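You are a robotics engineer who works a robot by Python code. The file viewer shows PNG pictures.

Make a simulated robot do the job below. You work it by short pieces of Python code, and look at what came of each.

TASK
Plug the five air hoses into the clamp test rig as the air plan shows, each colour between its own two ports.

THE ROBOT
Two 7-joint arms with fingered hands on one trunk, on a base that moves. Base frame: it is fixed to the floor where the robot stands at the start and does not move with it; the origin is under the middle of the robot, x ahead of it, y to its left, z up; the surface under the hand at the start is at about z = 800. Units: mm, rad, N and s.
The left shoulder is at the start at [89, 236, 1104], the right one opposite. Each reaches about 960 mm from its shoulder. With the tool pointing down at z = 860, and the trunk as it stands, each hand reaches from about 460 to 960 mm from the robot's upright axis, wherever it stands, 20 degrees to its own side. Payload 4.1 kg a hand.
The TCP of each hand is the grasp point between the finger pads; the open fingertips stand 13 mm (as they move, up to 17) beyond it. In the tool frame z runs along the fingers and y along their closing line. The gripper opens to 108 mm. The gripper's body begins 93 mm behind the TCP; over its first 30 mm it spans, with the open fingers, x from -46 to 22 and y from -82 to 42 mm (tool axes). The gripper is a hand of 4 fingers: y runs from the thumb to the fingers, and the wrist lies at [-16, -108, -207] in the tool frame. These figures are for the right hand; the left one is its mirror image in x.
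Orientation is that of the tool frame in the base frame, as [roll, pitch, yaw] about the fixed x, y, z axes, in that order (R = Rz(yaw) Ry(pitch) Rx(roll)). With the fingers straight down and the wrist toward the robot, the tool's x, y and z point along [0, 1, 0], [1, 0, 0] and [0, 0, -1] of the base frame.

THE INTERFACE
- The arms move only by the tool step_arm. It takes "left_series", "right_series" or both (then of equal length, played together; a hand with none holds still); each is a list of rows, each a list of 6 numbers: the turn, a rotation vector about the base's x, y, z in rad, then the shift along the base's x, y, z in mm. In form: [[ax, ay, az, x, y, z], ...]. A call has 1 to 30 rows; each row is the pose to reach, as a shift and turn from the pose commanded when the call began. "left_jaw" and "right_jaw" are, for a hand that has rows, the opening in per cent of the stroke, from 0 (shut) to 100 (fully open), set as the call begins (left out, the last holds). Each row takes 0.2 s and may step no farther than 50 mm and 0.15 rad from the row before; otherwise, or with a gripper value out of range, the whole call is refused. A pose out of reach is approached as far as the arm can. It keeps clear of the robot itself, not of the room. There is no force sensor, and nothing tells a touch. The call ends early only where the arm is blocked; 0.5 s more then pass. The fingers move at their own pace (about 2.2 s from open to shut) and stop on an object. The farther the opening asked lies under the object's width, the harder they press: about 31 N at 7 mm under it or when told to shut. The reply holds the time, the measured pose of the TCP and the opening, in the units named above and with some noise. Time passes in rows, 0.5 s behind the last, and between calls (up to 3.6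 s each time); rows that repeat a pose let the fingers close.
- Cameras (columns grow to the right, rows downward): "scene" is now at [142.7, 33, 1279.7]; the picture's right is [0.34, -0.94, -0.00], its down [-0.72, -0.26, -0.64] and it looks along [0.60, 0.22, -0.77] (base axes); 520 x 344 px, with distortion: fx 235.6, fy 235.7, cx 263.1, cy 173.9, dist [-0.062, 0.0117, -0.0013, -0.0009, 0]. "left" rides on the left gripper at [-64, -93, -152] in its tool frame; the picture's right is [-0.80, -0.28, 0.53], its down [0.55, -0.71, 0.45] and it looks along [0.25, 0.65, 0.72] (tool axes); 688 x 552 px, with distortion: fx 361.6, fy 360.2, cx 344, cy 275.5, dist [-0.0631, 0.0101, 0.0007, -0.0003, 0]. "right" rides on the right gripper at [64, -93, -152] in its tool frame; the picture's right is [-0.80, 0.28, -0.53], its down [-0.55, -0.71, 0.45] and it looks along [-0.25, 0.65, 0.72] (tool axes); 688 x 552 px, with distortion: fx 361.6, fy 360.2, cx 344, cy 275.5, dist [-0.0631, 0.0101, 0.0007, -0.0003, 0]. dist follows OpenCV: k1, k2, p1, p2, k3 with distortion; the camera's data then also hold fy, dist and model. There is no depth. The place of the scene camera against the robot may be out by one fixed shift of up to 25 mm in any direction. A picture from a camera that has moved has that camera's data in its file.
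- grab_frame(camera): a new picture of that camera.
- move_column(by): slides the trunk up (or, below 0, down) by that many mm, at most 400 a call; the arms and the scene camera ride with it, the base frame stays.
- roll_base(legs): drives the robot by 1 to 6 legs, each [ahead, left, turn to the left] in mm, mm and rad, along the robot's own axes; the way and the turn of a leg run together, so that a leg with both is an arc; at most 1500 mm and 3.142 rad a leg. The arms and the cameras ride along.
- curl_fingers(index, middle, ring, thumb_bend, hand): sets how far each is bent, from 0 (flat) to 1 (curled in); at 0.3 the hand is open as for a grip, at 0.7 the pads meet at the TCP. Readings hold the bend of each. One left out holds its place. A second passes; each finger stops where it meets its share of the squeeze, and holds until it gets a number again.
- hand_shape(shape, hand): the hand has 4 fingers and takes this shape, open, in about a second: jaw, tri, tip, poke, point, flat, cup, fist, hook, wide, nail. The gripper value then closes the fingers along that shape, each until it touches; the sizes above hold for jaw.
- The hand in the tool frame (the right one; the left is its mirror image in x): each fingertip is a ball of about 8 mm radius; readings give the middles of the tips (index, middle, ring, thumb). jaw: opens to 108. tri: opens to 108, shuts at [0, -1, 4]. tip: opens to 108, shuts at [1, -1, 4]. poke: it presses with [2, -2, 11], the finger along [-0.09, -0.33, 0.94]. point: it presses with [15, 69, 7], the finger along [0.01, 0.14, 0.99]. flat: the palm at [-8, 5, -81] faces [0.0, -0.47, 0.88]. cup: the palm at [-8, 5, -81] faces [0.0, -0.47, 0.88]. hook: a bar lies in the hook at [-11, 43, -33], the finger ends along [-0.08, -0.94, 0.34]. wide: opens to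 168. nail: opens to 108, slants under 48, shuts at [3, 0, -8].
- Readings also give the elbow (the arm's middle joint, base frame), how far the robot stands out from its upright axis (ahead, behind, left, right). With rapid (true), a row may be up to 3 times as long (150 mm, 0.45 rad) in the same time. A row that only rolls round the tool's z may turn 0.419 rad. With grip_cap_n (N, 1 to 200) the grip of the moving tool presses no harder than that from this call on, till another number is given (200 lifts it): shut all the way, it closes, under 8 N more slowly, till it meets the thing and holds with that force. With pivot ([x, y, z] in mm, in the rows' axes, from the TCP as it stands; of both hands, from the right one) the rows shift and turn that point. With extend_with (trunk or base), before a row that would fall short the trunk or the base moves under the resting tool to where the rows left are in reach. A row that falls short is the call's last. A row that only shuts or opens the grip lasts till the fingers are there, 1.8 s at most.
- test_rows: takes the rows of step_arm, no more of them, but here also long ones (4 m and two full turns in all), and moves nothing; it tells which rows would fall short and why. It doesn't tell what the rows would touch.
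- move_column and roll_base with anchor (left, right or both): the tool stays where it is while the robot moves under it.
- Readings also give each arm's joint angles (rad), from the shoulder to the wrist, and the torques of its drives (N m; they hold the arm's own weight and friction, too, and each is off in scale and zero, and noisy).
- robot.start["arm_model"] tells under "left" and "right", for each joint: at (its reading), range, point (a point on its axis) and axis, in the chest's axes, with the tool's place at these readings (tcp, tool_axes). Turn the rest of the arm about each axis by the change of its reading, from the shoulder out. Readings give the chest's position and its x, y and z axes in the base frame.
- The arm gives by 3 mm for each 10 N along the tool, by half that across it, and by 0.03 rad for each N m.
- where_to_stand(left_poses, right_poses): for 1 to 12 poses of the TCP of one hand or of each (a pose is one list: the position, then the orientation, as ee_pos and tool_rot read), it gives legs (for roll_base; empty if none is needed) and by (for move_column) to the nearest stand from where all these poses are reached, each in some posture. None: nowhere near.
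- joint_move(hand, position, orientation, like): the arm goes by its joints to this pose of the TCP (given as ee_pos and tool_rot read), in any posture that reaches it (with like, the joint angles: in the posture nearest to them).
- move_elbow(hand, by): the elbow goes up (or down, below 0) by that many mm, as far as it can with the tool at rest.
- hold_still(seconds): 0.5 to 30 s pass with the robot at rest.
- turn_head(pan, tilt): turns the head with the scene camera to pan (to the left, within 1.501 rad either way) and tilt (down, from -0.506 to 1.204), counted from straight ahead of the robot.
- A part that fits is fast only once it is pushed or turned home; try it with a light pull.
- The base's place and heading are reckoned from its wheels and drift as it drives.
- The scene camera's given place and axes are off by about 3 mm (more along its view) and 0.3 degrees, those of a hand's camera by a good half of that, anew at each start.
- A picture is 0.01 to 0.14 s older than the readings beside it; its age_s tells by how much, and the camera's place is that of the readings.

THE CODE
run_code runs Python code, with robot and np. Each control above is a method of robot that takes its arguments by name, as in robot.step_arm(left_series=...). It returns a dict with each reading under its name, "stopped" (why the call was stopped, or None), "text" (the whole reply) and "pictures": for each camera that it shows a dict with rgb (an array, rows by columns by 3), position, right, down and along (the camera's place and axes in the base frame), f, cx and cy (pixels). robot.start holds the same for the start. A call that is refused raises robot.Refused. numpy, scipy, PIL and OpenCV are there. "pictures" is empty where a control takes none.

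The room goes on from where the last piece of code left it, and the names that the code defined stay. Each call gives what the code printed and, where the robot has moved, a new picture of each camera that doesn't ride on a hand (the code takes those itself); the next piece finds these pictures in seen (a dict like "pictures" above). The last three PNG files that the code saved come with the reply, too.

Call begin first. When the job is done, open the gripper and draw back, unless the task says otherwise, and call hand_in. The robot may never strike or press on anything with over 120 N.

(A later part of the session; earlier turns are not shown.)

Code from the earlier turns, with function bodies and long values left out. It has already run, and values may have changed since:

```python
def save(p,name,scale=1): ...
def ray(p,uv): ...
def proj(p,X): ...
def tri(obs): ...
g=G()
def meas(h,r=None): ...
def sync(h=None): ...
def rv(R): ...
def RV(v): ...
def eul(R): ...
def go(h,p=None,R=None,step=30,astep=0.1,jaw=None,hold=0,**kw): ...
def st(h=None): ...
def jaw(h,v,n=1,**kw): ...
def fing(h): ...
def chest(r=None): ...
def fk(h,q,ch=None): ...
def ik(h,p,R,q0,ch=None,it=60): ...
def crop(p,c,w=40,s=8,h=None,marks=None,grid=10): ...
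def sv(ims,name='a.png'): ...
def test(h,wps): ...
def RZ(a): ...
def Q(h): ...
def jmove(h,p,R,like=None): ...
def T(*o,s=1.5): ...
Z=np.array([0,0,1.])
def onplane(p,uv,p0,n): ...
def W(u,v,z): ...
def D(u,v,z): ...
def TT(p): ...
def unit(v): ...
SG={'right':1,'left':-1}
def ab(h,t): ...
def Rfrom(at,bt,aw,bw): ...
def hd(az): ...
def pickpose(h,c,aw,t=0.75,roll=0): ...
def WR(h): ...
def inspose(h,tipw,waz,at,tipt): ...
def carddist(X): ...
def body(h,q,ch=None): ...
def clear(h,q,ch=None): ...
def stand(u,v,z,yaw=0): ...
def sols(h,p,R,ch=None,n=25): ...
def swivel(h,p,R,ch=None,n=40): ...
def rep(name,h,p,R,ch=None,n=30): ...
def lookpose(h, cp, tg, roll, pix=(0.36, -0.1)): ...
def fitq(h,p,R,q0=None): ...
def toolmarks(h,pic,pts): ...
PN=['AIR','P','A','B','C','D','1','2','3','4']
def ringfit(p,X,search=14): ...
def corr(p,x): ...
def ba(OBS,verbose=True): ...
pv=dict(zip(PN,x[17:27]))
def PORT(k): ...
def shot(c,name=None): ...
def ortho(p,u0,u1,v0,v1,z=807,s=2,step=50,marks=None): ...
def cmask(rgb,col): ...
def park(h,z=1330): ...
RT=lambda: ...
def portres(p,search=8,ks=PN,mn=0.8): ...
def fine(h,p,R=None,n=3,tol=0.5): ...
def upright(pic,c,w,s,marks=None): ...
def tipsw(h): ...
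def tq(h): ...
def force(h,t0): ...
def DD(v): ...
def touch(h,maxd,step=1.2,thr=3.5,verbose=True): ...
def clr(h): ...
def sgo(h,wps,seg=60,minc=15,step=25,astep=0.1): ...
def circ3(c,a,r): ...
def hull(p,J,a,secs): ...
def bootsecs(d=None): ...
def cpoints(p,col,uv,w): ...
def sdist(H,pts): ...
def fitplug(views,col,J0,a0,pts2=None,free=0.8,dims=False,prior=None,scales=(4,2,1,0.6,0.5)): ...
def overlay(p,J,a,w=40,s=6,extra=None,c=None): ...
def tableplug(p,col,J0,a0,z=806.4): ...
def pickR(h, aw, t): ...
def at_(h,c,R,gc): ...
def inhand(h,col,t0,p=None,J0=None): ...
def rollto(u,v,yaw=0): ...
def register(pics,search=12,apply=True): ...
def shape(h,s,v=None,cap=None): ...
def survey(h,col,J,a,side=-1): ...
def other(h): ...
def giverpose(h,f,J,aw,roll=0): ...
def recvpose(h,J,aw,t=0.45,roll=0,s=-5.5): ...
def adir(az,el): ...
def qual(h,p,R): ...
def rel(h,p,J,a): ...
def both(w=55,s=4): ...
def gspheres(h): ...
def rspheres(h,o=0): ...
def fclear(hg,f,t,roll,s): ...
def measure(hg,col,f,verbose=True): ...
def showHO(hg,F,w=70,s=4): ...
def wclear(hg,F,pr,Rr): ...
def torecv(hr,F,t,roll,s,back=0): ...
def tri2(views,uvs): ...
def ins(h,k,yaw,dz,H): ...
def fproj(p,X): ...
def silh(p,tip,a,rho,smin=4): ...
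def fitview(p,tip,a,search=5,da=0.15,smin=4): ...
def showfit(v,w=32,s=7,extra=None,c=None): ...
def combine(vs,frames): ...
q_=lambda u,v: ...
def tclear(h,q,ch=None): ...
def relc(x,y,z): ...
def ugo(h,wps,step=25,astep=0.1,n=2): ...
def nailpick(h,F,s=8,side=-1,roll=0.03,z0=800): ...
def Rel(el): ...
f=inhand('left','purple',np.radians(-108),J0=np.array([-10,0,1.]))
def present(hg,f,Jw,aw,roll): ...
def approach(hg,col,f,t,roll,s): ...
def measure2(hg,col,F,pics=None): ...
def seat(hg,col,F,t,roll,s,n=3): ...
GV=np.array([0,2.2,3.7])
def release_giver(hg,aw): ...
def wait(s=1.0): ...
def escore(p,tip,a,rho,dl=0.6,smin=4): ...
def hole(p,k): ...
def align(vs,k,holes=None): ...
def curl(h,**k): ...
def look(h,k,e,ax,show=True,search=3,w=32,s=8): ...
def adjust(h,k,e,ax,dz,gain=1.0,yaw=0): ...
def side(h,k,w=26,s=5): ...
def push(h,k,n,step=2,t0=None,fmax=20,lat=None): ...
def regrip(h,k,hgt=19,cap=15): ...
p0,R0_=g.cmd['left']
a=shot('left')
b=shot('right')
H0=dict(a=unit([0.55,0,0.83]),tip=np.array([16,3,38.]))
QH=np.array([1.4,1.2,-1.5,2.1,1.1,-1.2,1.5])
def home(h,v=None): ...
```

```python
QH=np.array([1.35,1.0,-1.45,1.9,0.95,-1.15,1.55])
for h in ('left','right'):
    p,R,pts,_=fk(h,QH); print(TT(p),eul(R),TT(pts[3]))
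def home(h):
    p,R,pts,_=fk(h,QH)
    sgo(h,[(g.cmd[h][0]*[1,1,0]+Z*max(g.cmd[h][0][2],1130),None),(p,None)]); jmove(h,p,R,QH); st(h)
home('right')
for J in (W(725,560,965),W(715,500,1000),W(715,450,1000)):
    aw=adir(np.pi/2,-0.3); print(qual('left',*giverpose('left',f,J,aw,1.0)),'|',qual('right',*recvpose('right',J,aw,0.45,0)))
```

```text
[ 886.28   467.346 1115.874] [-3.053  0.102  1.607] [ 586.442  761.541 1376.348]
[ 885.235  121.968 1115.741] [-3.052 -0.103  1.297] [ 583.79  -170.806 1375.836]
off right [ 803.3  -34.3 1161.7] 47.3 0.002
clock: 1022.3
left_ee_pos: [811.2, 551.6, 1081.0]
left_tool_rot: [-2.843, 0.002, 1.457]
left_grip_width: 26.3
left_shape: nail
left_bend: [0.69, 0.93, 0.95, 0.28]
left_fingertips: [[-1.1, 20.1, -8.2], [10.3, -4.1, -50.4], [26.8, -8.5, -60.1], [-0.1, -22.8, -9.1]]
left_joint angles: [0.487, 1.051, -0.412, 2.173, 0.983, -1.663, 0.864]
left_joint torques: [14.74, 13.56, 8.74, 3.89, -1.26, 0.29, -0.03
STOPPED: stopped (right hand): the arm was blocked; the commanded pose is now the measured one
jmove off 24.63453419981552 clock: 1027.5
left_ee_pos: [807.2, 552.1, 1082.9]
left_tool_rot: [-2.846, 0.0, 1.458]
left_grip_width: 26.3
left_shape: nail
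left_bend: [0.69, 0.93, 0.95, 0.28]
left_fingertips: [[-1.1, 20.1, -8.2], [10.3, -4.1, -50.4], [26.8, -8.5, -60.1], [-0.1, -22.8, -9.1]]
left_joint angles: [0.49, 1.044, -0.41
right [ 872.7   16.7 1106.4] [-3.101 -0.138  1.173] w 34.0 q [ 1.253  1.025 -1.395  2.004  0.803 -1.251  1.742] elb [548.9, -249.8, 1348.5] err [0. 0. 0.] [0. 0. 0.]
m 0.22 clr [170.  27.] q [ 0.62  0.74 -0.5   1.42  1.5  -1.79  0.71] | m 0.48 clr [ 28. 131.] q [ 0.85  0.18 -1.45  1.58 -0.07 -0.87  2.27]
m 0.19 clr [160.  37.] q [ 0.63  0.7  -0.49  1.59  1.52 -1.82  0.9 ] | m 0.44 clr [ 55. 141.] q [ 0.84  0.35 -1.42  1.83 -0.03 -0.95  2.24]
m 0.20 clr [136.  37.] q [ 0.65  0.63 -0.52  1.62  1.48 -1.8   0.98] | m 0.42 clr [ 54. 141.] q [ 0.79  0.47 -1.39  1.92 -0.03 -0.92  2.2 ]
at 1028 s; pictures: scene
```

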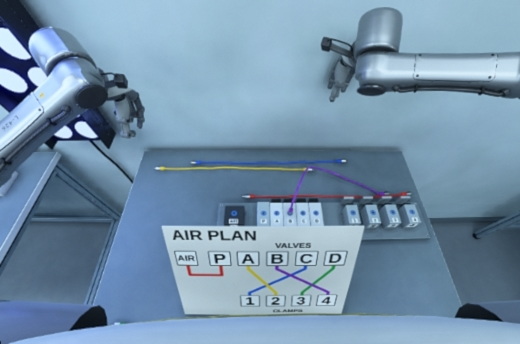

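```python
print(TT(meas('right')[0]),[TT(x) for x in tipsw('right')],g.last['right_joint torques'])
go('right',g.cmd['right'][0]-g.U*40,step=10); go('right',W(740,60,1130),RT()); jaw('right',45,3); fing('right'); st('right')
_jm=jmove
def jmove(h,p,R,like=None):
    q,ok=ik(h,p,R,like if like is not None else Q(h)); q0=Q(h)
    c=np.array([clear(h,q0+(q-q0)*s) for s in np.linspace(0,1,15)]).min(0)
    if not ok or c[0]<40 or c[1]<40: print('joint move not safe',ok,c); return None
    return _jm(h,p,R,q)
def home(h):
    c=TT(chest()[0]); p=W(min(c[0]+550,745),c[1]-SG[h]*240,c[2]-225)
    sgo(h,[(g.cmd[h][0]*[1,1,0]+Z*max(g.cmd[h][0][2],1130),None),(p,None)]); jmove(h,p,RT(),QH); st(h)
wait(1); a=shot('left'); b=shot('right'); register([a,b]); print(TT(chest()[0]))
```

```text
[ 863.294  115.789 1106.4  ] [array([ 892.646,  118.249, 1102.591]), array([ 882.894,   99.276, 1099.952]), array([ 879.423,   81.729, 1101.051]), array([ 839.065,  121.543, 1104.928]), array([ 863.294,  115.789, 1106.4  ])] [33.02, 2.54, 18.43, -7.42, -6.52, 4.14, -0.36]
right jaw 48.4 [0.52, 0.52, 0.52, 0.53] [[9.0, 31.6, 4.7], [-9.8, 31.7, 4.2], [-28.1, 33.6, -0.7], [-3.1, -33.4, 3.1]]
right [ 752.9  -25.4 1129.5] [-3.103  0.023  1.509] w 48.4 q [ 1.23   1.332 -1.415  2.405  0.784 -1.216  1.478] elb [461.2, -311.9, 1395.5] err [ 9.124 -0.961 -0.5  ] [-0.019  0.04   0.054]
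[]
Traceback (most recent call last):
  File "code101", line 13, in <module>
    wait(1); a=shot('left'); b=shot('right'); register([a,b]); print(TT(chest()[0]))
                                              ~~~~~~~~^^^^^^^
  File "code44", line 8, in register
    s=least_squares(res,np.zeros(4),loss='soft_l1'); x=s.x; print('shift',DD(x[:3]),'turn',x[3]/300,'rms px',np.sqrt(np.mean((res(x)[:-4]*.7)**2)))
  File "code44", line 7, in res
    def res(x): return np.r_[np.concatenate([proj(p,X(x,k))[0]-uv for p,k,uv in obs])/0.7,x/np.array([15,15,0.7,6])]
                             ~~~~~~~~~~~~~~^^^^^^^^^^^^^^^^^^^^^^^^^^^^^^^^^^^^^^^^^^
ValueError: need at least one array to concatenate
at 1034 s; pictures: scene
```

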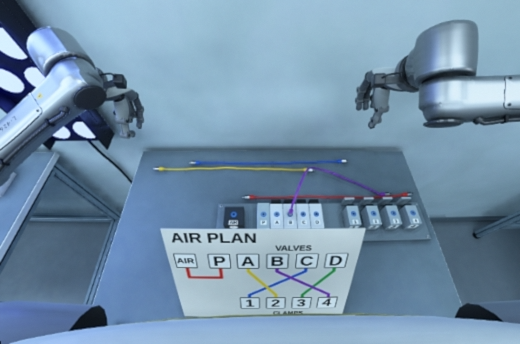

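```python
sync('right')
go('right',W(720,60,1130),RV(g.V*0.3)@RT()); wait(1); st('right')
a=shot('left'); b=shot('right'); register([a,b]); print(TT(chest()[0]))
```

```text
right [ 724.5  -22.9 1131.2] [-2.845 -0.005  1.451] w 48.6 q [ 1.342  1.326 -1.412  2.358  1.182 -1.258  1.41 ] elb [466.4, -304.3, 1417.4] err [ 0.589 -0.776  1.2  ] [ 0.005 -0.004 -0.004]
['C', 'D', '1', '2', '3', '4']
shift [ 0.982 -1.297 -0.107] turn -0.0011105331658262405 rms px 0.06869307612552623
[ 192.695  298.442 1354.8  ]
at 1036 s; pictures: scene
```

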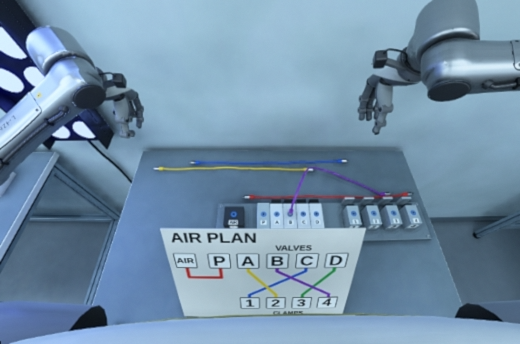

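```python
def pick(h,col,J,a,s=10,side=-1):
    jaw(h,22,3,grip_cap_n=5)
    F=survey(h,col,J,a,side)
    if F['n'][0]<55 or np.linalg.norm(F['J']-J)>14: print('doubtful fit'); sv(overlay(F['p'],F['J'],F['a'],70,4)); return None
    ims=nailpick(h,F,s=s,side=side)
    f=None
    if g.last[h+'_grip_width']>2:
        jaw(h,0,4,grip_cap_n=15); wait(0.5); fing(h)
        f=inhand(h,col,np.radians(106*side),J0=np.array([-side*SG[h]*(s+1.5) if side<0 else SG[h]*(2-s),0,0.5])); print(f['Jt'],np.degrees(f['t']),f['n'])
    sv([overlay(F['p'],F['J'],F['a'],45,3)]+ims); print('clear',clr(h)); return f
f=pick('left','yellow',W(811,695,806.4),g.V); st('left')
```

```text
J [809.988 698.939 806.375] a [0.005 1.    0.005] [92] clear [212.  46.]
touch True [809.811 710.74  799.104] [array([829.6, 707.7, 808.9]), array([789.6, 710.2, 811.5])]
widths [6.5, 5.1, 5.1, 5.0]
left nail 3.1 [0.73, 1.0, 1.0, 0.28] [[-2.2, 9.2, -8.0], [9.9, -1.2, -63.0], [27.6, -4.1, -70.4], [-1.6, -10.3, -7.7]]
[-10.009   0.733   0.419] -106.81409683050121 [113]
clear [186.  45.]
left [890.4 611.  819.4] [-3.114  0.003  1.451] w 3.1 q [ 0.236  0.756 -0.508  1.557  0.468 -0.873  0.557] elb [463.4, 736.4, 1079.5] err [ 0.524 -1.144  0.296] [-0.003 -0.002  0.003]
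at 1060 s; pictures: scene, a.png
```

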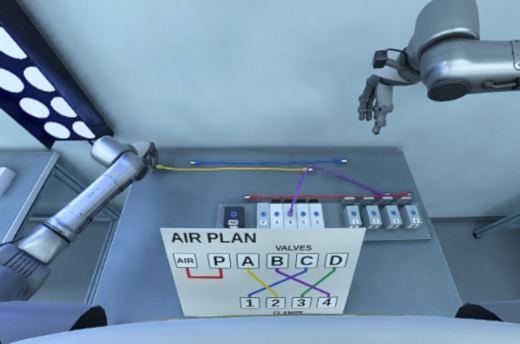

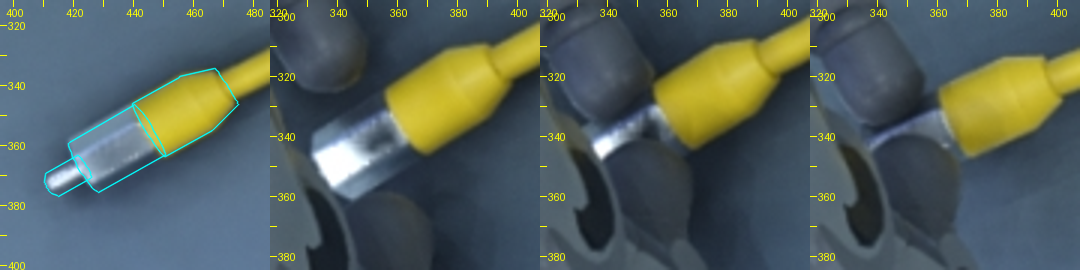

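```python
nailpick.__defaults__=(8,-1,0.0,800)
print(sgo('left',[(W(780,690,850),None),(W(730,620,900),None)],step=12))
if present('left',f,W(715,490,1000),adir(np.pi/2,-0.3),1.0):
    F=approach('left','yellow',f,0.45,0,-6.5); sv(showHO('left',F)); st()
```

```text
True
left nail 3.1 [0.73, 1.0, 1.0, 0.28] [[-2.2, 9.2, -8.0], [9.9, -1.2, -63.0], [27.6, -4.1, -70.4], [-2.0, -10.0, -8.9]]
present True [165.  44.]
clear [ 73. 141.]
J [ 715.274  489.408 1000.932] a [ 0.038  0.964 -0.263] o [ 0.84  -1.037 -0.117] [98, 115] in receiver [ 5.201  1.478 40.556] [0.465 0.043 0.884] in giver [-10.353   0.746   1.214] [ 0.94  -0.006 -0.34 ]
J [ 715.397  490.359 1001.583] a [ 0.038  0.966 -0.256] o [ 1.189 -1.64  -0.111] [106, 113] in receiver [ 7.233  2.456 19.018] [ 0.44  -0.     0.898] in giver [-10.613   0.202   0.456] [ 0.939 -0.012 -0.344]
finger clearance 2.1
left [769.8 413.1 996.4] [-2.043  0.448  1.735] w 2.5 q [ 0.606  0.737 -0.496  1.658  1.576 -1.735  0.925] elb [581.7, 696.5, 1140.1] err [ 1.315 -0.186 -0.05 ] [-0.002 -0.002  0.008]
right [ 765.9  385.  1007.3] [-3.137 -0.853  1.41 ] w 33.7 q [ 0.791  0.405 -1.405  1.913 -0.089 -0.99   2.269] elb [544.6, -88.7, 1109.9] err [0.757 0.408 1.143] [-0.001  0.003 -0.001]
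at 1092 s; pictures: scene, a.png
```

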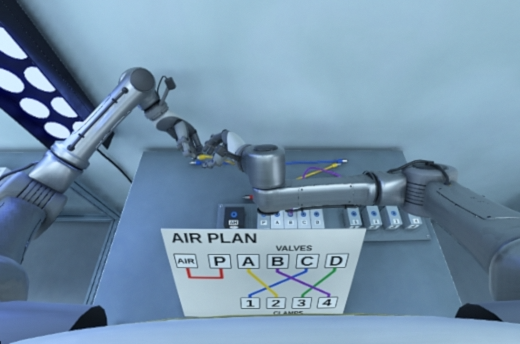

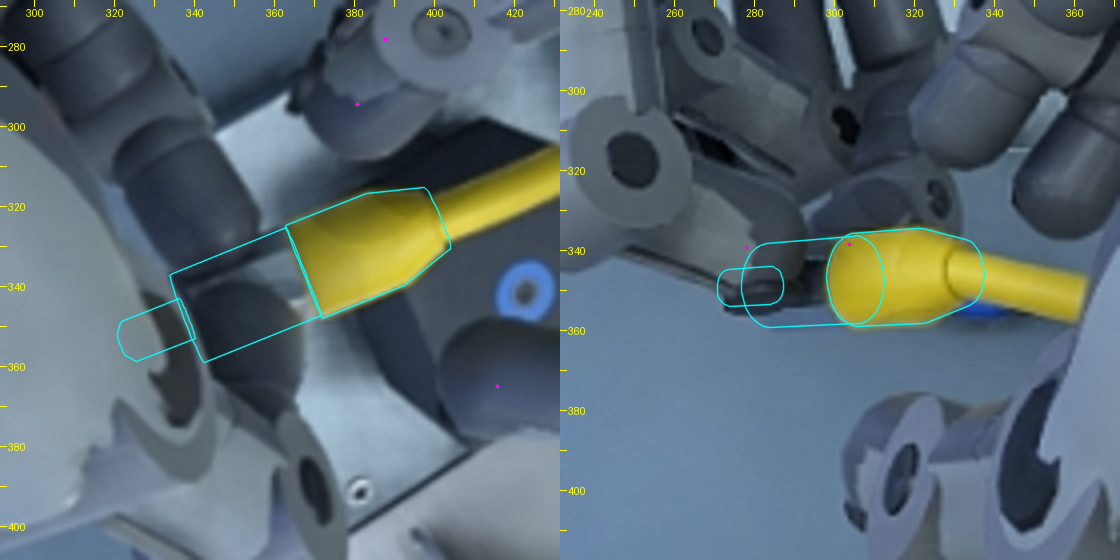

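```python
def seat(hg,col,F,t,roll,s):
    hr=other(hg); pr,Rr,c=torecv(hr,F,t,roll,s); go(hr,pr,Rr,step=4,astep=0.04); wait(0.8)
    for i in range(2):
        F2=measure2(hg,col,F); e=rel(hr,F2['pb'],F2['J']+s*F2['a'],F2['a'])[0]-GV; print('clearance',c,'error',e)
        if np.linalg.norm(e)<1.0 or np.linalg.norm(e)>5: break
        go(hr,g.cmd[hr][0]+g.cmd[hr][1]@e*0.7); wait(0.7)
    jaw(hr,0,8,grip_cap_n=6); wait(1.2); fing(hr); fing(hg); return F2
F2=seat('left','yellow',F,0.45,0,-6.5)
s=shot('scene'); sv(showHO('left',F2,45,4)+both(45,4)); sv(crop(s,(330,185),70,5,45),'b.png')
```

```text
J [ 716.566  488.836 1001.572] a [ 0.037  0.965 -0.26 ] o [ 0.061 -0.09  -0.004] [109, 115] in receiver [2.947 1.568 9.002] [ 0.431 -0.001  0.902] in giver [-10.641   0.148   0.368] [ 0.94  -0.01  -0.341]
clearance 2.1 error [ 0.147 -0.628 -0.564]
right jaw 6.4 [0.68, 0.7, 0.71, 0.67] [[9.3, 11.8, 3.5], [-9.9, 7.0, 3.1], [-28.0, 3.5, 1.2], [0.9, -11.9, 3.8]]
left nail 2.6 [0.73, 1.0, 1.0, 0.27] [[-2.7, 9.0, -8.0], [9.9, -1.2, -63.0], [27.6, -4.1, -70.4], [-2.2, -10.3, -7.6]]
at 1099 s; pictures: scene, a.png, b.png
```

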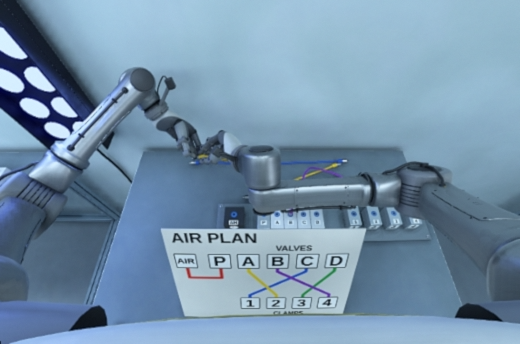

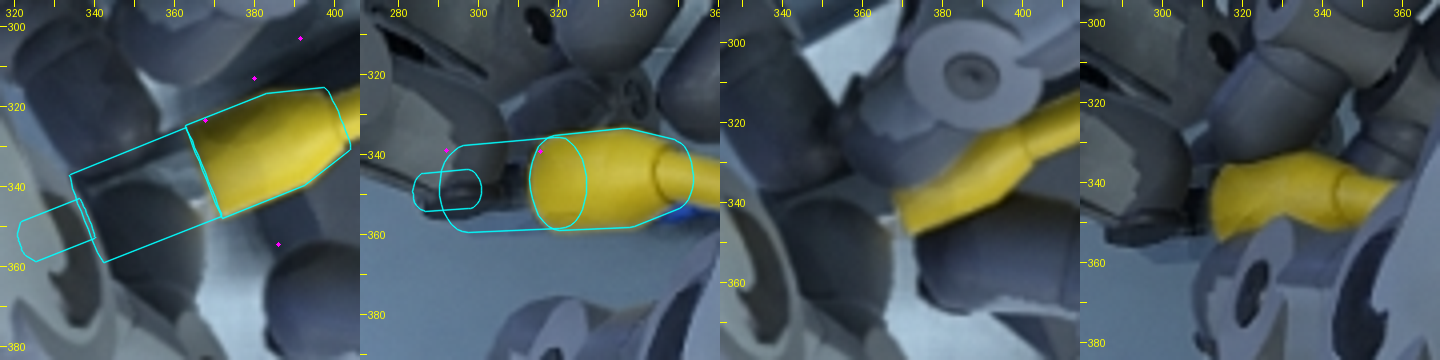

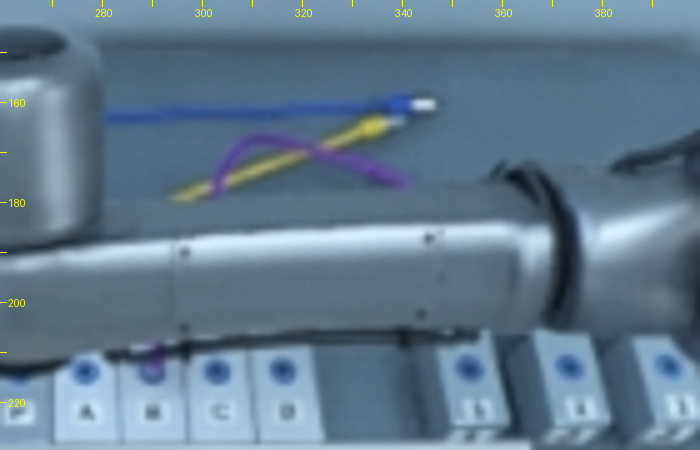

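```python
def lock(h,cap=12,ty=-6.5):
    jaw(h,0,3,grip_cap_n=cap); wait(0.5); fing(h)
    ft=g.last[h+'_fingertips']; n=lambda y:float(0.7+(7.7-(y-1.6))/135)
    curl(h,index=n(ft[0][1]),middle=n(ft[1][1]),thumb_bend=float(0.7+(ty+1.4+8.5)/135))
lock('right'); ims=[crop(shot('right'),(310,345),45,4)]
release_giver('left',F['a']); wait(0.5); fing('right'); ims.append(crop(shot('right'),(310,345),45,4))
print(sgo('right',[(g.cmd['right'][0]+D(0,0,130),None)],step=12)); wait(1); fing('right'); ims.append(crop(shot('right'),(310,345),45,4)); sv(ims)
```

```text
right jaw 3.6 [0.67, 0.7, 0.71, 0.68] [[9.1, 11.1, 3.7], [-9.9, 5.9, 4.6], [-27.4, 2.7, 0.7], [1.1, -10.9, 3.1]]
right fingers 8.8 [0.66, 0.72, 0.71, 0.7] [[7.9, 11.5, 5.7], [-10.9, 1.7, 1.6], [-27.4, 2.7, 0.7], [1.1, -10.2, 4.2]]
right fingers 8.8 [0.66, 0.73, 0.71, 0.7] [[7.9, 11.5, 5.7], [-10.5, 0.3, -0.3], [-27.4, 2.7, 0.7], [0.8, -10.3, 4.3]]
True
right fingers 8.8 [0.66, 0.73, 0.71, 0.7] [[7.9, 11.5, 5.7], [-10.5, 0.3, -0.3], [-27.4, 2.7, 0.7], [0.8, -10.3, 4.3]]
at 1114 s; pictures: scene, a.png
```

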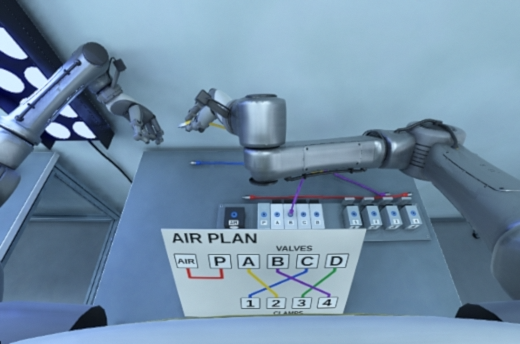

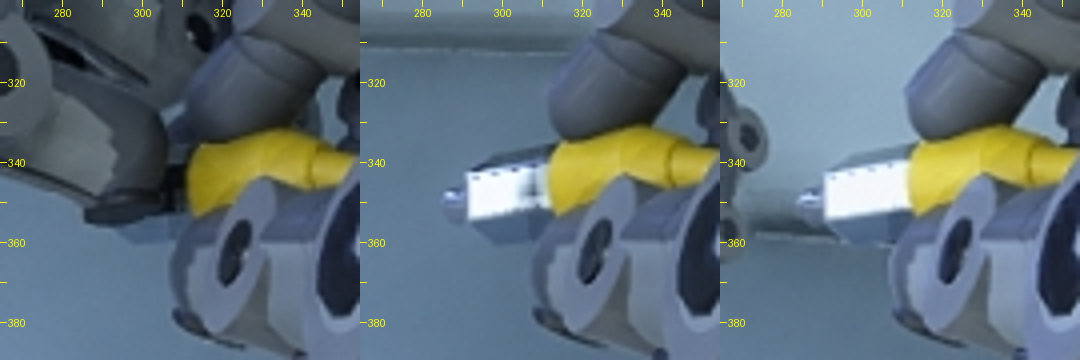

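```python
def ownpose(h,t0=0.35,y=1.5):
    b=shot(h); pt,Rt=b['tool']; best=None
    for t_ in (t0-0.15,t0,t0+0.15):
        a0=np.array([SG[h]*np.sin(t_),0,np.cos(t_)]); v=fitview(b,pt+Rt@(GV+a0*32),Rt@a0,4,0.1)
        if best is None or v['score']>best['score']: best=v
    v=best; o=Rt.T@(b['position']-pt); d=Rt.T@v['d']; tip=o+d*(y-o[1])/d[1]; n=Rt.T@v['n']; a=unit(np.cross(n,[0,1,0])); a*=np.sign(a[2])
    print('own fit',round(v['score'],2),tip,a); return dict(tip=tip,a=a,v=v)
H=ownpose('right'); ims=[showfit(H['v'],30,5)]
def carry(h,k,yaw,H,via,dz=45):
    p,R=ins(h,k,yaw,dz,H); R0=g.cmd[h][1]; w=rv(R@R0.T)
    wps=[(q,RV(w*s_)@R0) for q,s_ in via]+[(p,R)]
    ok=sgo(h,wps,step=12,astep=0.06); fing(h); st(h); print('carry',ok,clr(h)); return ok
if H['v']['score']>0.5:
    carry('right','A',2.9,H,[(W(700,420,1130),0.5),(W(670,340,1120),1.0),(W(630,300,1000),1.0)])
ims.append(crop(shot('right'),(300,345),40,4)); sv(ims)
```

```text
own fit 0.69 [11.69   1.5   25.794] [ 0.34 -0.    0.94]
right fingers 8.9 [0.64, 0.71, 0.71, 0.7] [[9.9, 13.6, 6.2], [-10.7, 6.2, 1.7], [-27.4, 2.7, 0.7], [1.1, -7.2, 4.4]]
right [639.5 198.4 935.2] [ 3.138  0.345 -1.932] w 8.9 q [ 1.374  0.703 -1.97   1.679 -0.733  0.791  0.719] elb [621.5, -154.7, 1322.1] err [ 0.649 -1.512  0.468] [-0.001  0.004 -0.001]
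carry True [ 78. 159.]
at 1135 s; pictures: scene, a.png
```

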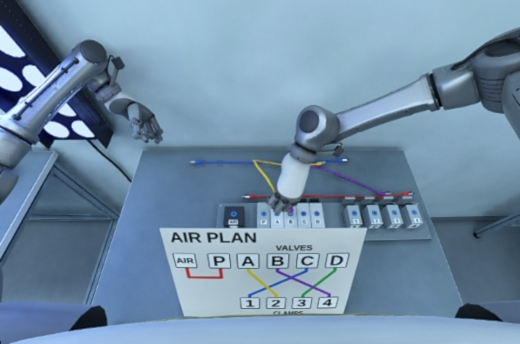

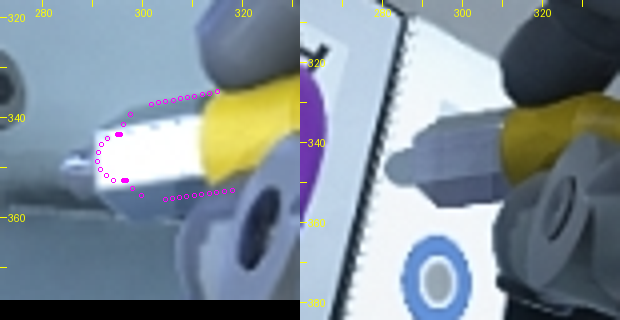

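```python
def observe(h,k,az,el=0.42,dist=300,roll=0.5):
    o=other(h); c=PORT(k)+Z*15; p,R=lookpose(o,c+adir(az,el)*dist,c,roll*SG[h],pix=(0.45,-0.1)); print(np.round(TT(p)),qual(o,p,R))
    ok=sgo(o,[(p+D(-20,SG[h]*70,70),R),(p,R)],step=20); wait(1.2); print('observe',ok,clr(o)); return ok
observe('right','A',1.1,0.5,310,0.7)
a=shot('left'); b=shot('right'); c=PORT('A')+Z*35
sv([crop(b,proj(b,c)[0],50,5),crop(a,proj(a,c)[0],50,5)]); sv([a['rgb'],b['rgb']],'b.png')
```

```text
[729. 329. 977.] m 0.29 clr [77. 62.] q [ 0.53  0.45 -0.41  1.65  1.8  -1.49 -1.69]
observe True [70. 65.]
at 1149 s; pictures: scene, a.png, b.png
```

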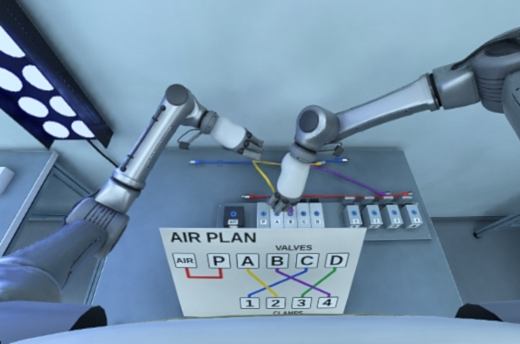

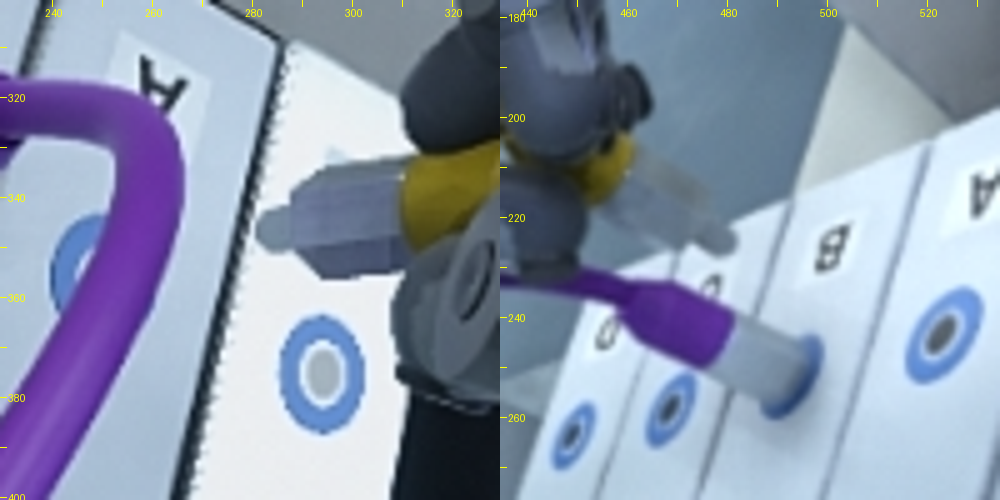

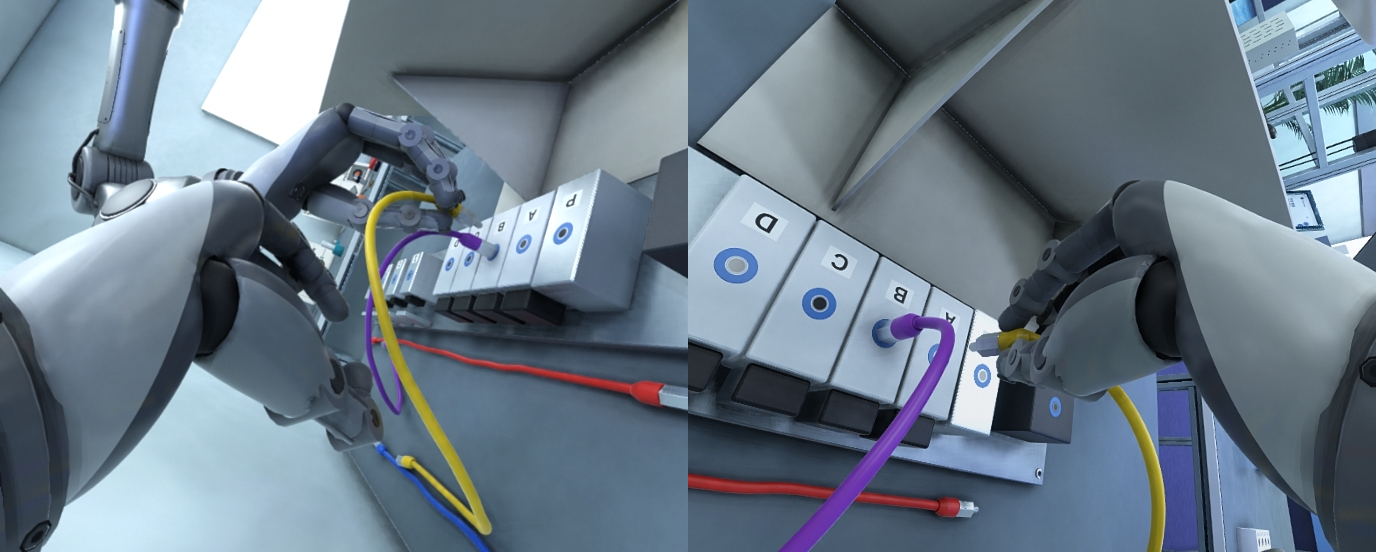

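```python
def manual(h,k,b,a,tb,ta,jb,ja):
    tp,r1=tri([(b,tb),(a,ta)]); Jp,r2=tri([(b,jb),(a,ja)]); ax=unit(tp-Jp); print(DD(tp-PORT(k)),r1,DD(ax),np.linalg.norm(tp-Jp))
    vs=[]
    for p,uv in ((b,tb),(a,ta)):
        o,d=ray(p,uv); vs.append(fitview(p,o+d*((tp-o)@d),ax,1,0.1))
    e,ax,hs=align(vs,k); g.vs=vs; g.ims=[showfit(v,30,5) for v in vs]; return e,ax
def hole(p,k):
    f=ringfit(p,PORT(k),6)
    return None if (f is None or f[1]<0.6 or f[3]>0.35) else f[0]
def shiftof(p,k):
    uv=hole(p,k); L=[(k,uv)] if uv is not None else [(kk,hole(p,kk)) for kk in PN if kk!=k and abs(pv[kk]-pv[k])<130 and kk not in g.done]
    L=[x for x in L if x[1] is not None]; sh=np.zeros(3)
    for kk,u_ in L:
        o,d=ray(p,u_); sh+=((PORT(kk)-o)-d*((PORT(kk)-o)@d))/len(L)
    return sh,uv,[x[0] for x in L]
def align(vs,k):
    A=np.zeros((3,3));B=np.zeros(3); P0=PORT(k); hs=[];used=[]
    for v in vs:
        sh,uv,u_=shiftof(v['p'],k); hs.append(uv); used.append(u_); M=np.eye(3)-np.outer(v['d'],v['d']); A+=M; B+=M@(v['tip']+sh); v['sh']=sh
    tip=np.linalg.solve(A,B); res=float(np.round(np.linalg.norm(np.cross(vs[0]['d'],tip-vs[0]['tip']-vs[0]['sh'])),2))
    sv_=np.linalg.svd(np.array([v['n'] for v in vs])); a=sv_[2][-1]; a=a*np.sign(-a[2])
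    print('tip-hole',np.round(DD(tip-P0),2),'axis',np.round(DD(a),3),'res',res,'cond',np.round(sv_[1][1],2),'scores',[round(float(v['score']),2) for v in vs],used)
    return tip-P0,a,hs
def look(h,k,e,ax,show=True,search=3,w=30,s=7):
    a=shot(other(h)); b=shot(h); vs=[fitview(p,PORT(k)+e-shiftof(p,k)[0],ax,search,0.12) for p in (b,a)]
    e,ax,hs=align(vs,k); g.vs=vs
    g.ims=[showfit(v,w,s,extra=[proj(v['p'],PORT(k)-v['sh'])[0]]) for v in vs]
    if show: sv(g.ims)
    return e,ax
g.done=['B']
e,ax=manual('right','A',b,a,(280.7,346.3),(481.5,226),(313,341),(456.5,211)); i0=g.ims
e,ax=adjust('right','A',e,ax,12,0.8); fing('right'); print(clr('right'))
e,ax=look('right','A',e,ax,show=False); sv(i0+g.ims)
```

```text
[-1.283 -2.397 36.933] [array([-1. ,  1.2]), array([-0.1, -1.2])] [ 0.03  -0.061 -0.998] 24.49409668314018
tip-hole [ 0.74 -5.47 36.38] axis [ 0.058 -0.073 -0.996] res 0.3 cond 0.69 scores [0.9, 0.56] [['P', 'C', 'D'], ['A']]
right fingers 8.8 [0.64, 0.71, 0.71, 0.7] [[10.0, 14.1, 4.9], [-10.7, 6.2, 1.7], [-27.4, 2.7, 0.7], [1.1, -7.2, 4.4]]
[ 92. 149.]
tip-hole [-0.68  0.1  11.85] axis [-0.02  -0.04  -0.999] res 0.02 cond 0.65 scores [0.57, 0.85] [['A'], ['A']]
at 1152 s; pictures: scene, a.png
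```

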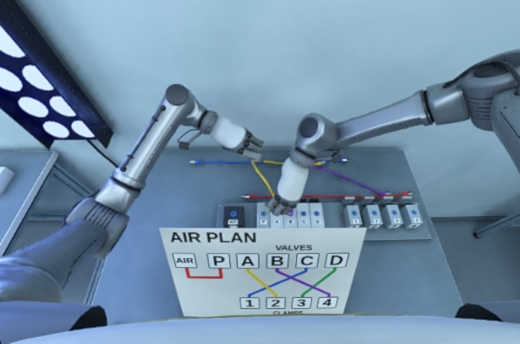

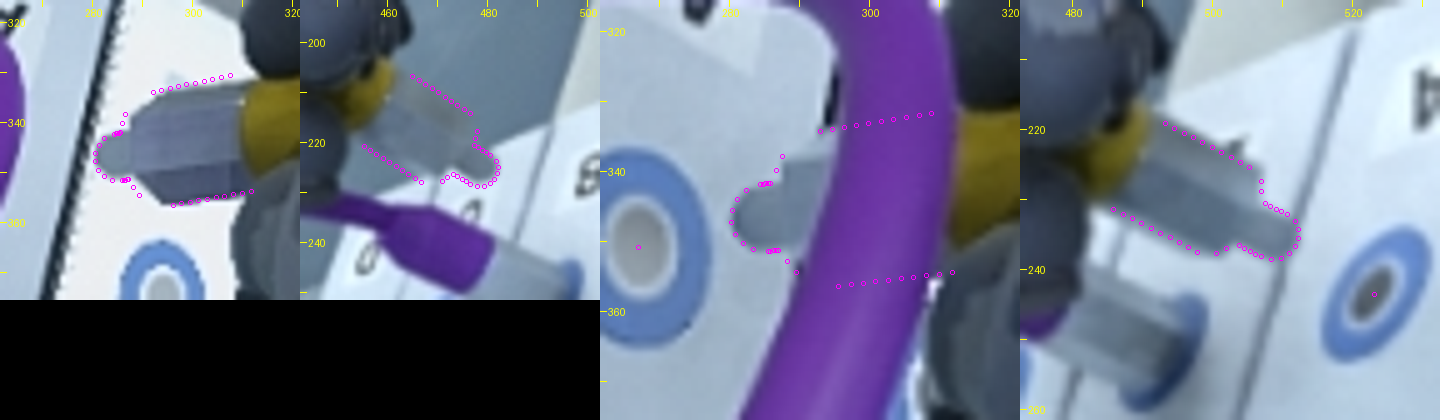

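```python
e,ax=adjust('right','A',e,ax,3.5,0.5); fing('right')
e,ax=look('right','A',e,ax,show=False,search=2); i0=g.ims
if np.hypot(*e[:2])<1.5:
    g.t0=None; ims=push('right','A',8,2,lat=-e*[1,1,0]*0.8,fmax=17); sv(ims,'b.png')
sv(i0)
```

```text
right fingers 8.8 [0.64, 0.71, 0.71, 0.7] [[10.0, 14.1, 4.9], [-10.7, 6.2, 1.7], [-27.4, 2.7, 0.7], [1.1, -7.2, 4.4]]
tip-hole [0.37 0.02 3.86] axis [-0.061 -0.076 -0.995] res 0.03 cond 0.6 scores [0.74, 0.77] [['A'], ['A']]
cmd 900.2 meas 901.9 F [ 0.  0. -0.] [[10.0, 14.1, 4.9], [-10.7, 6.2, 1.7], [1.1, -7.2, 4.4]]
cmd 898.2 meas 900.1 F [-0.1 -1.1  0. ] [[10.0, 14.1, 4.9], [-10.7, 6.2, 1.7], [1.1, -7.2, 4.4]]
cmd 896.2 meas 899.3 F [ 0.5 -0.6  2.7] [[10.0, 14.1, 4.9], [-10.7, 6.2, 1.7], [1.1, -7.2, 4.4]]
cmd 894.2 meas 898.3 F [ 0.3 -1.2  5.8] [[9.5, 12.2, 4.0], [-10.7, 6.2, 1.7], [1.1, -7.2, 4.4]]
cmd 892.2 meas 895.6 F [ 0.4 -1.7  4.2] [[9.6, 12.2, 5.0], [-10.4, -0.2, -1.1], [0.9, -9.4, 4.5]]
cmd 890.2 meas 893.7 F [ 0.2 -1.8  6.3] [[9.6, 12.2, 5.0], [-10.4, -0.2, -1.1], [0.9, -9.4, 4.5]]
cmd 888.2 meas 892.2 F [-0.2 -0.7  6.8] [[9.6, 12.2, 5.0], [-10.4, -0.2, -1.1], [0.9, -9.4, 4.5]]
cmd 886.2 meas 889.8 F [ 0.1 -1.5  5.5] [[10.5, 13.0, 5.2], [-9.7, 5.5, 0.8], [0.6, -8.5, 4.8]]
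at 1163 s; pictures: scene, a.png
```

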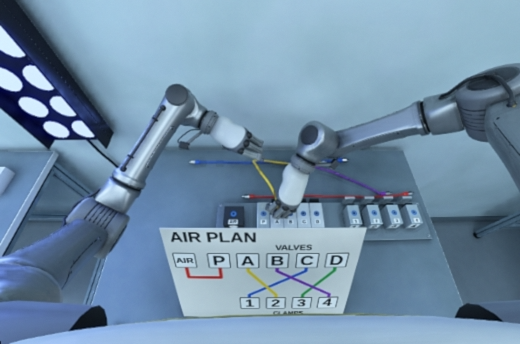

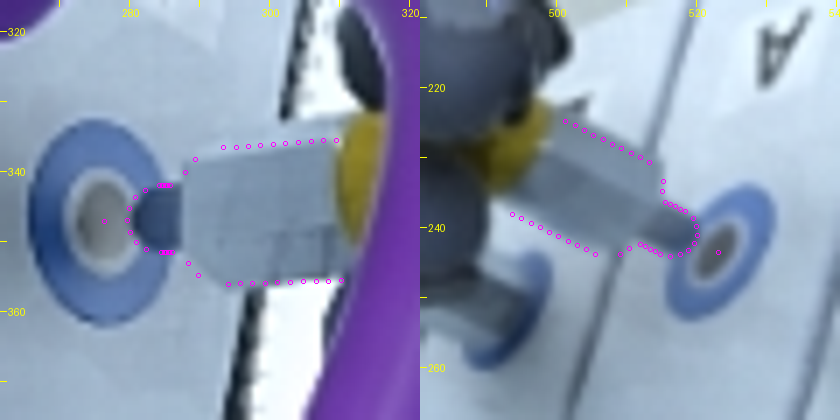

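```python
sv([ims[i] for i in (1,3,5,7)]+[crop(shot('right'),(300,345),32,4)])
```

```text
at 1163 s; pictures: a.png
```

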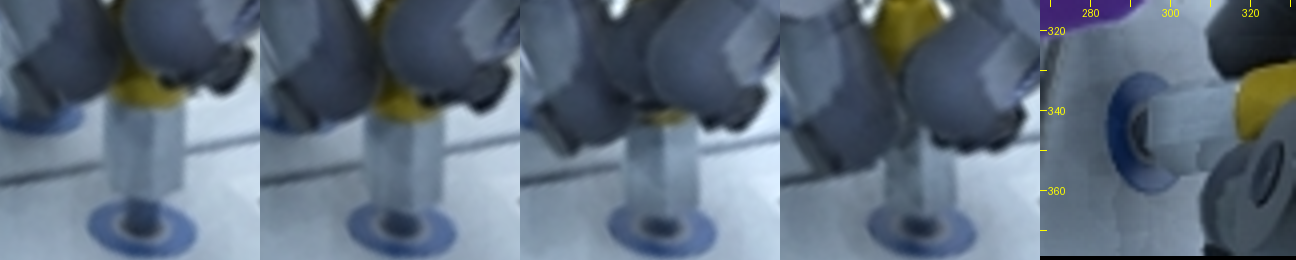

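```python
def circum(h):
    ft=np.array(g.last[h+'_fingertips'])[[0,1,3],:2]; A=2*(ft[1:]-ft[0]); B=(ft[1:]**2).sum(1)-(ft[0]**2).sum(); c=np.linalg.solve(A,B); return c,np.linalg.norm(ft[0]-c)
def gripheight(h,k):
    p=shot(h); pt,Rt=p['tool']; return (pt+Rt@GV+shiftof(p,k)[0]-PORT(k))
c,r_=circum('right'); print(c,r_,DD(gripheight('right','A')))
go('right',g.cmd['right'][0]+Z*2.5)
curl('right',index=0.645,middle=0.66,thumb_bend=0.665)
ims=[side('right','A',30,4)]
Rr=g.cmd['right'][1]; d=Rr@np.array([c[0]*0.8,c[1]-2.5,0]); d[2]=0
hgt=gripheight('right','A')[2]; print(hgt)
go('right',g.cmd['right'][0]+d+Z*(40-hgt),step=4); wait(0.6); print(DD(gripheight('right','A'))); ims.append(side('right','A',30,4))
curl('right',index=0.71,middle=0.712,thumb_bend=0.715); wait(0.5); fing('right'); print(circum('right')); ims.append(side('right','A',30,4))
sv(ims+[crop(shot('right'),(300,345),40,3)])
```

```text
[2.473 3.667] 12.31019229608409 [ 1.822  2.112 22.416]
right fingers 15.2 [0.63, 0.66, 0.71, 0.68] [[9.0, 14.9, 5.0], [-10.7, 13.7, 4.1], [-27.4, 2.7, 0.7], [0.4, -14.6, 4.4]]
23.224771978997182
[ 1.236  1.829 40.475]
right fingers 4.3 [0.68, 0.71, 0.71, 0.7] [[9.3, 10.4, 2.7], [-9.8, 5.9, 3.3], [-27.4, 2.7, 0.7], [1.1, -8.4, 3.4]]
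right fingers 4.3 [0.68, 0.7, 0.71, 0.71] [[8.9, 11.5, 3.8], [-9.9, 6.8, 2.8], [-27.4, 2.7, 0.7], [1.0, -6.9, 3.2]]
(array([0.763, 4.098]), np.float64(11.000192244692828))
at 1169 s; pictures: scene, a.png
```

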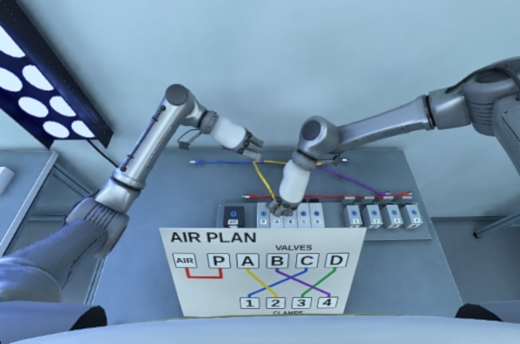

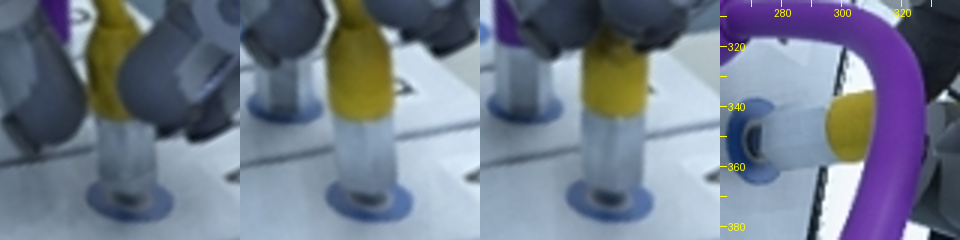

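```python
g.t0=tq('right'); ims=push('right','A',10,2,fmax=21); sv(ims[1::2][:5]+[ims[-1]])
```

```text
cmd 903.5 meas 906.7 F [0.2 0.6 4.1] [[8.9, 11.5, 3.8], [-9.9, 6.8, 2.8], [1.1, -6.0, 2.7]]
cmd 901.5 meas 905.5 F [-0.4  0.2  5.7] [[7.9, 10.2, 3.7], [-10.1, 5.1, 2.3], [1.0, -7.3, 2.6]]
cmd 899.5 meas 905.1 F [ 0.4 -0.4  7.9] [[7.9, 10.2, 3.7], [-10.1, 5.1, 2.3], [1.0, -7.3, 2.6]]
cmd 897.5 meas 904.7 F [-0.2 -0.4 11.3] [[8.6, 10.0, 4.6], [-10.7, 5.3, 3.1], [1.5, -7.3, 3.0]]
cmd 895.5 meas 899.7 F [ 0.3 -1.2  9.2] [[8.7, 11.1, 4.7], [-9.8, 5.7, 3.1], [1.5, -7.3, 3.0]]
cmd 893.5 meas 900.4 F [ 0.1 -0.8 12. ] [[9.3, 10.3, 4.2], [-9.8, 5.7, 3.1], [1.5, -7.3, 3.0]]
cmd 891.5 meas 898.3 F [-0.4 -2.8 14.7] [[8.6, 10.1, 3.6], [-9.8, 5.3, 2.1], [1.0, -7.6, 3.3]]
cmd 889.5 meas 896.4 F [ 2.6 -2.8 14.1] [[8.3, 12.7, 4.6], [-10.0, 6.9, 3.8], [1.3, -6.4, 2.8]]
cmd 887.5 meas 891.1 F [ 0.6 -2.   7.9] [[9.4, 12.2, 3.8], [-9.9, 3.2, 1.8], [1.0, -10.1, 4.3]]
cmd 885.5 meas 889.3 F [ 0.6 -1.1  7.7] [[9.4, 12.2, 3.8], [-10.0, 3.1, 1.0], [1.0, -10.1, 4.3]]
at 1181 s; pictures: scene, a.png
```

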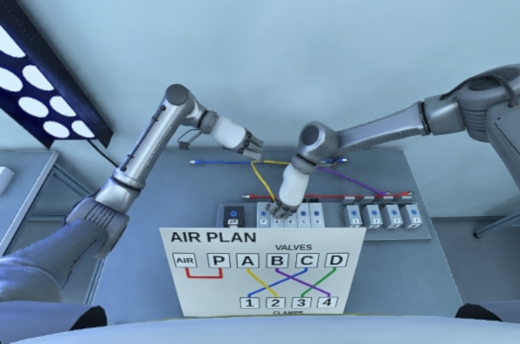

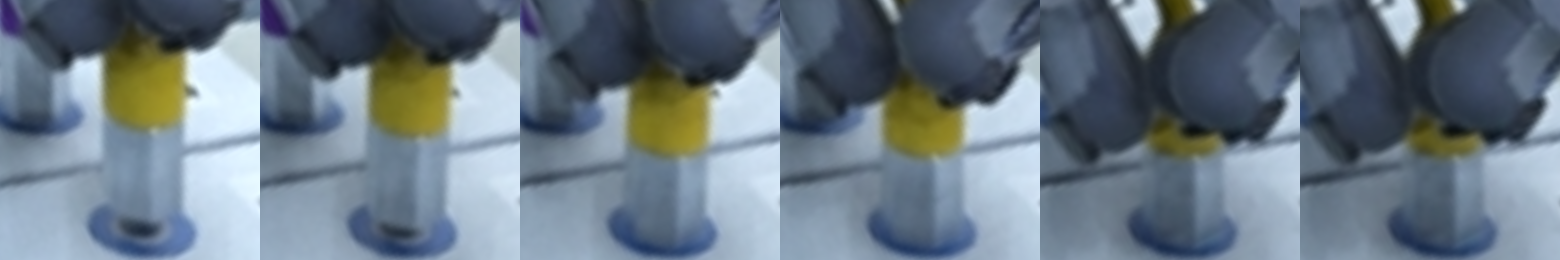

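```python
def pulltest(h,k):
    jaw(h,0,3,grip_cap_n=15); out=[]
    for i in range(7):
        go(h,g.cmd[h][0]+Z*1.6,hold=1); wait(0.5); out.append(round(float(force(h,g.t0)[2]),1))
        if out[-1]<-6: break
    print('pull',out); return side(h,k)
def seated(p,k,col):
    """height of the boot's lower edge over the ring; about 16 when home"""
    sh=shiftof(p,k)[0]; P0=PORT(k)-sh
    F_=fitplug([p],col,P0+Z*16,-Z,prior=lambda J,a:list((J-P0)@np.c_[unit((P0-p['position'])*[1,1,0])]/0.1)+[a[0]/0.03,a[1]/0.03])
    return round(float(F_['J'][2]-P0[2]),1),F_['n'][0]
def letgo(h,back):
    go(h,g.cmd[h][0]-Z*2); jaw(h,34,4); wait(0.5); p0=g.cmd[h][0]
    return sgo(h,[(p0+Z*50,None),(p0+back*0.3+Z*120,None),(p0+back+Z*200,None)],step=10)
A=pulltest('right','A'); print(letgo('right',D(0,-130,0))); wait(1); g.done.append('A')
a=shot('left'); print(seated(a,'A','yellow'),seated(a,'B','purple')); sv([A,upright(a,PORT('A')+Z*16,45,3)]); save(a,'b.png')
```

```text
pull [-2.4, -3.3, -6.7]
True
(16.8, 72) (17.0, 64)
at 1199 s; pictures: scene, a.png, b.png
```

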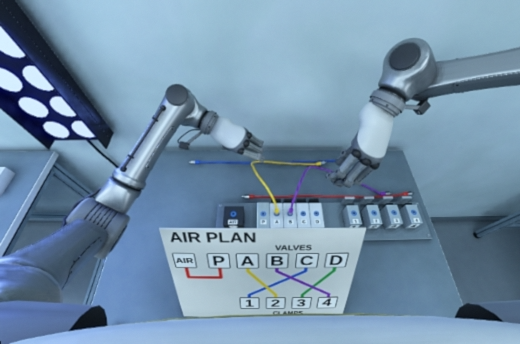

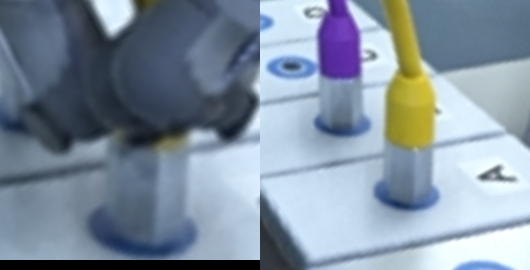

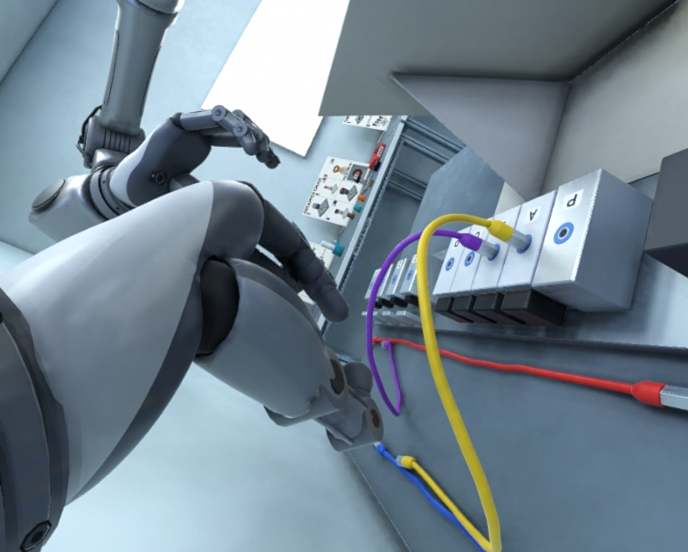

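```python
def overview(vl=600,vr=40,ul=740,ur=720,z=1130):
    for h,v_,u_ in (('left',vl,ul),('right',vr,ur)):
        p0=g.cmd[h][0]; R=RV(g.V*0.3)@RT(); p=W(u_,v_,z)
        if not sgo(h,[(p0*[1,1,0]+Z*max(p0[2]+60,1080),None),(p,R)],step=22):
            jmove(h,p,R,QH)
        if Q(h)[5]>0 or abs(Q(h)[6])>2.6: jmove(h,p,R,QH)
    wait(1); a=shot('left'); b=shot('right'); register([a,b]); st(); return a,b
a,b=overview()
sv([ortho(a,560,930,250,790,s=1.2),ortho(b,560,930,-270,420,s=1.2)])
```

```text
off right [ 701.9  -18.9 1136.7] 7.6 0.215
clock: 1222.9
left_ee_pos: [807.9, 508.6, 1130.4]
left_tool_rot: [-2.841, 0.004, 1.449]
left_grip_width: 25.2
left_shape: nail
left_bend: [0.69, 0.93, 0.95, 0.29]
left_fingertips: [[-2.1, 21.3, -7.4], [8.7, -3.9, -50.9], [26.6, -8.5, -59.9], [-0.2, -21.9, -9.3]]
left_joint angles: [0.66, 1.059, -0.469, 2.231, 1.091, -1.759, 0.997]
left_joint torques: [16.22, 11.76, 8.61, 2.72, -1.27, 0.25, 0.04]
l
joint move not safe True [213.139  32.507]
joint move not safe True [213.139  32.507]
['AIR', 'C', 'D', '1', '2']
shift [-0.877  2.536  0.155] turn 0.000519984222928264 rms px 0.0937466424575751
left [ 807.8  508.9 1130.4] [-2.841  0.004  1.449] w 25.2 q [ 0.66   1.059 -0.469  2.231  1.091 -1.759  0.997] elb [568.9, 778.9, 1230.1] err [ 0.2   -1.423  0.4  ] [-0.004  0.001 -0.005]
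right [ 702.   -18.6 1137. ] [-3.019 -0.055  2.144] w 35.9 q [ 2.159  1.288 -2.574  2.04  -1.049  0.262  3.009] elb [452.1, -250.7, 1573.2] err [0.1 0.3 0.3] [-0.003 -0.002  0.001]
at 1224 s; pictures: scene, a.png
```

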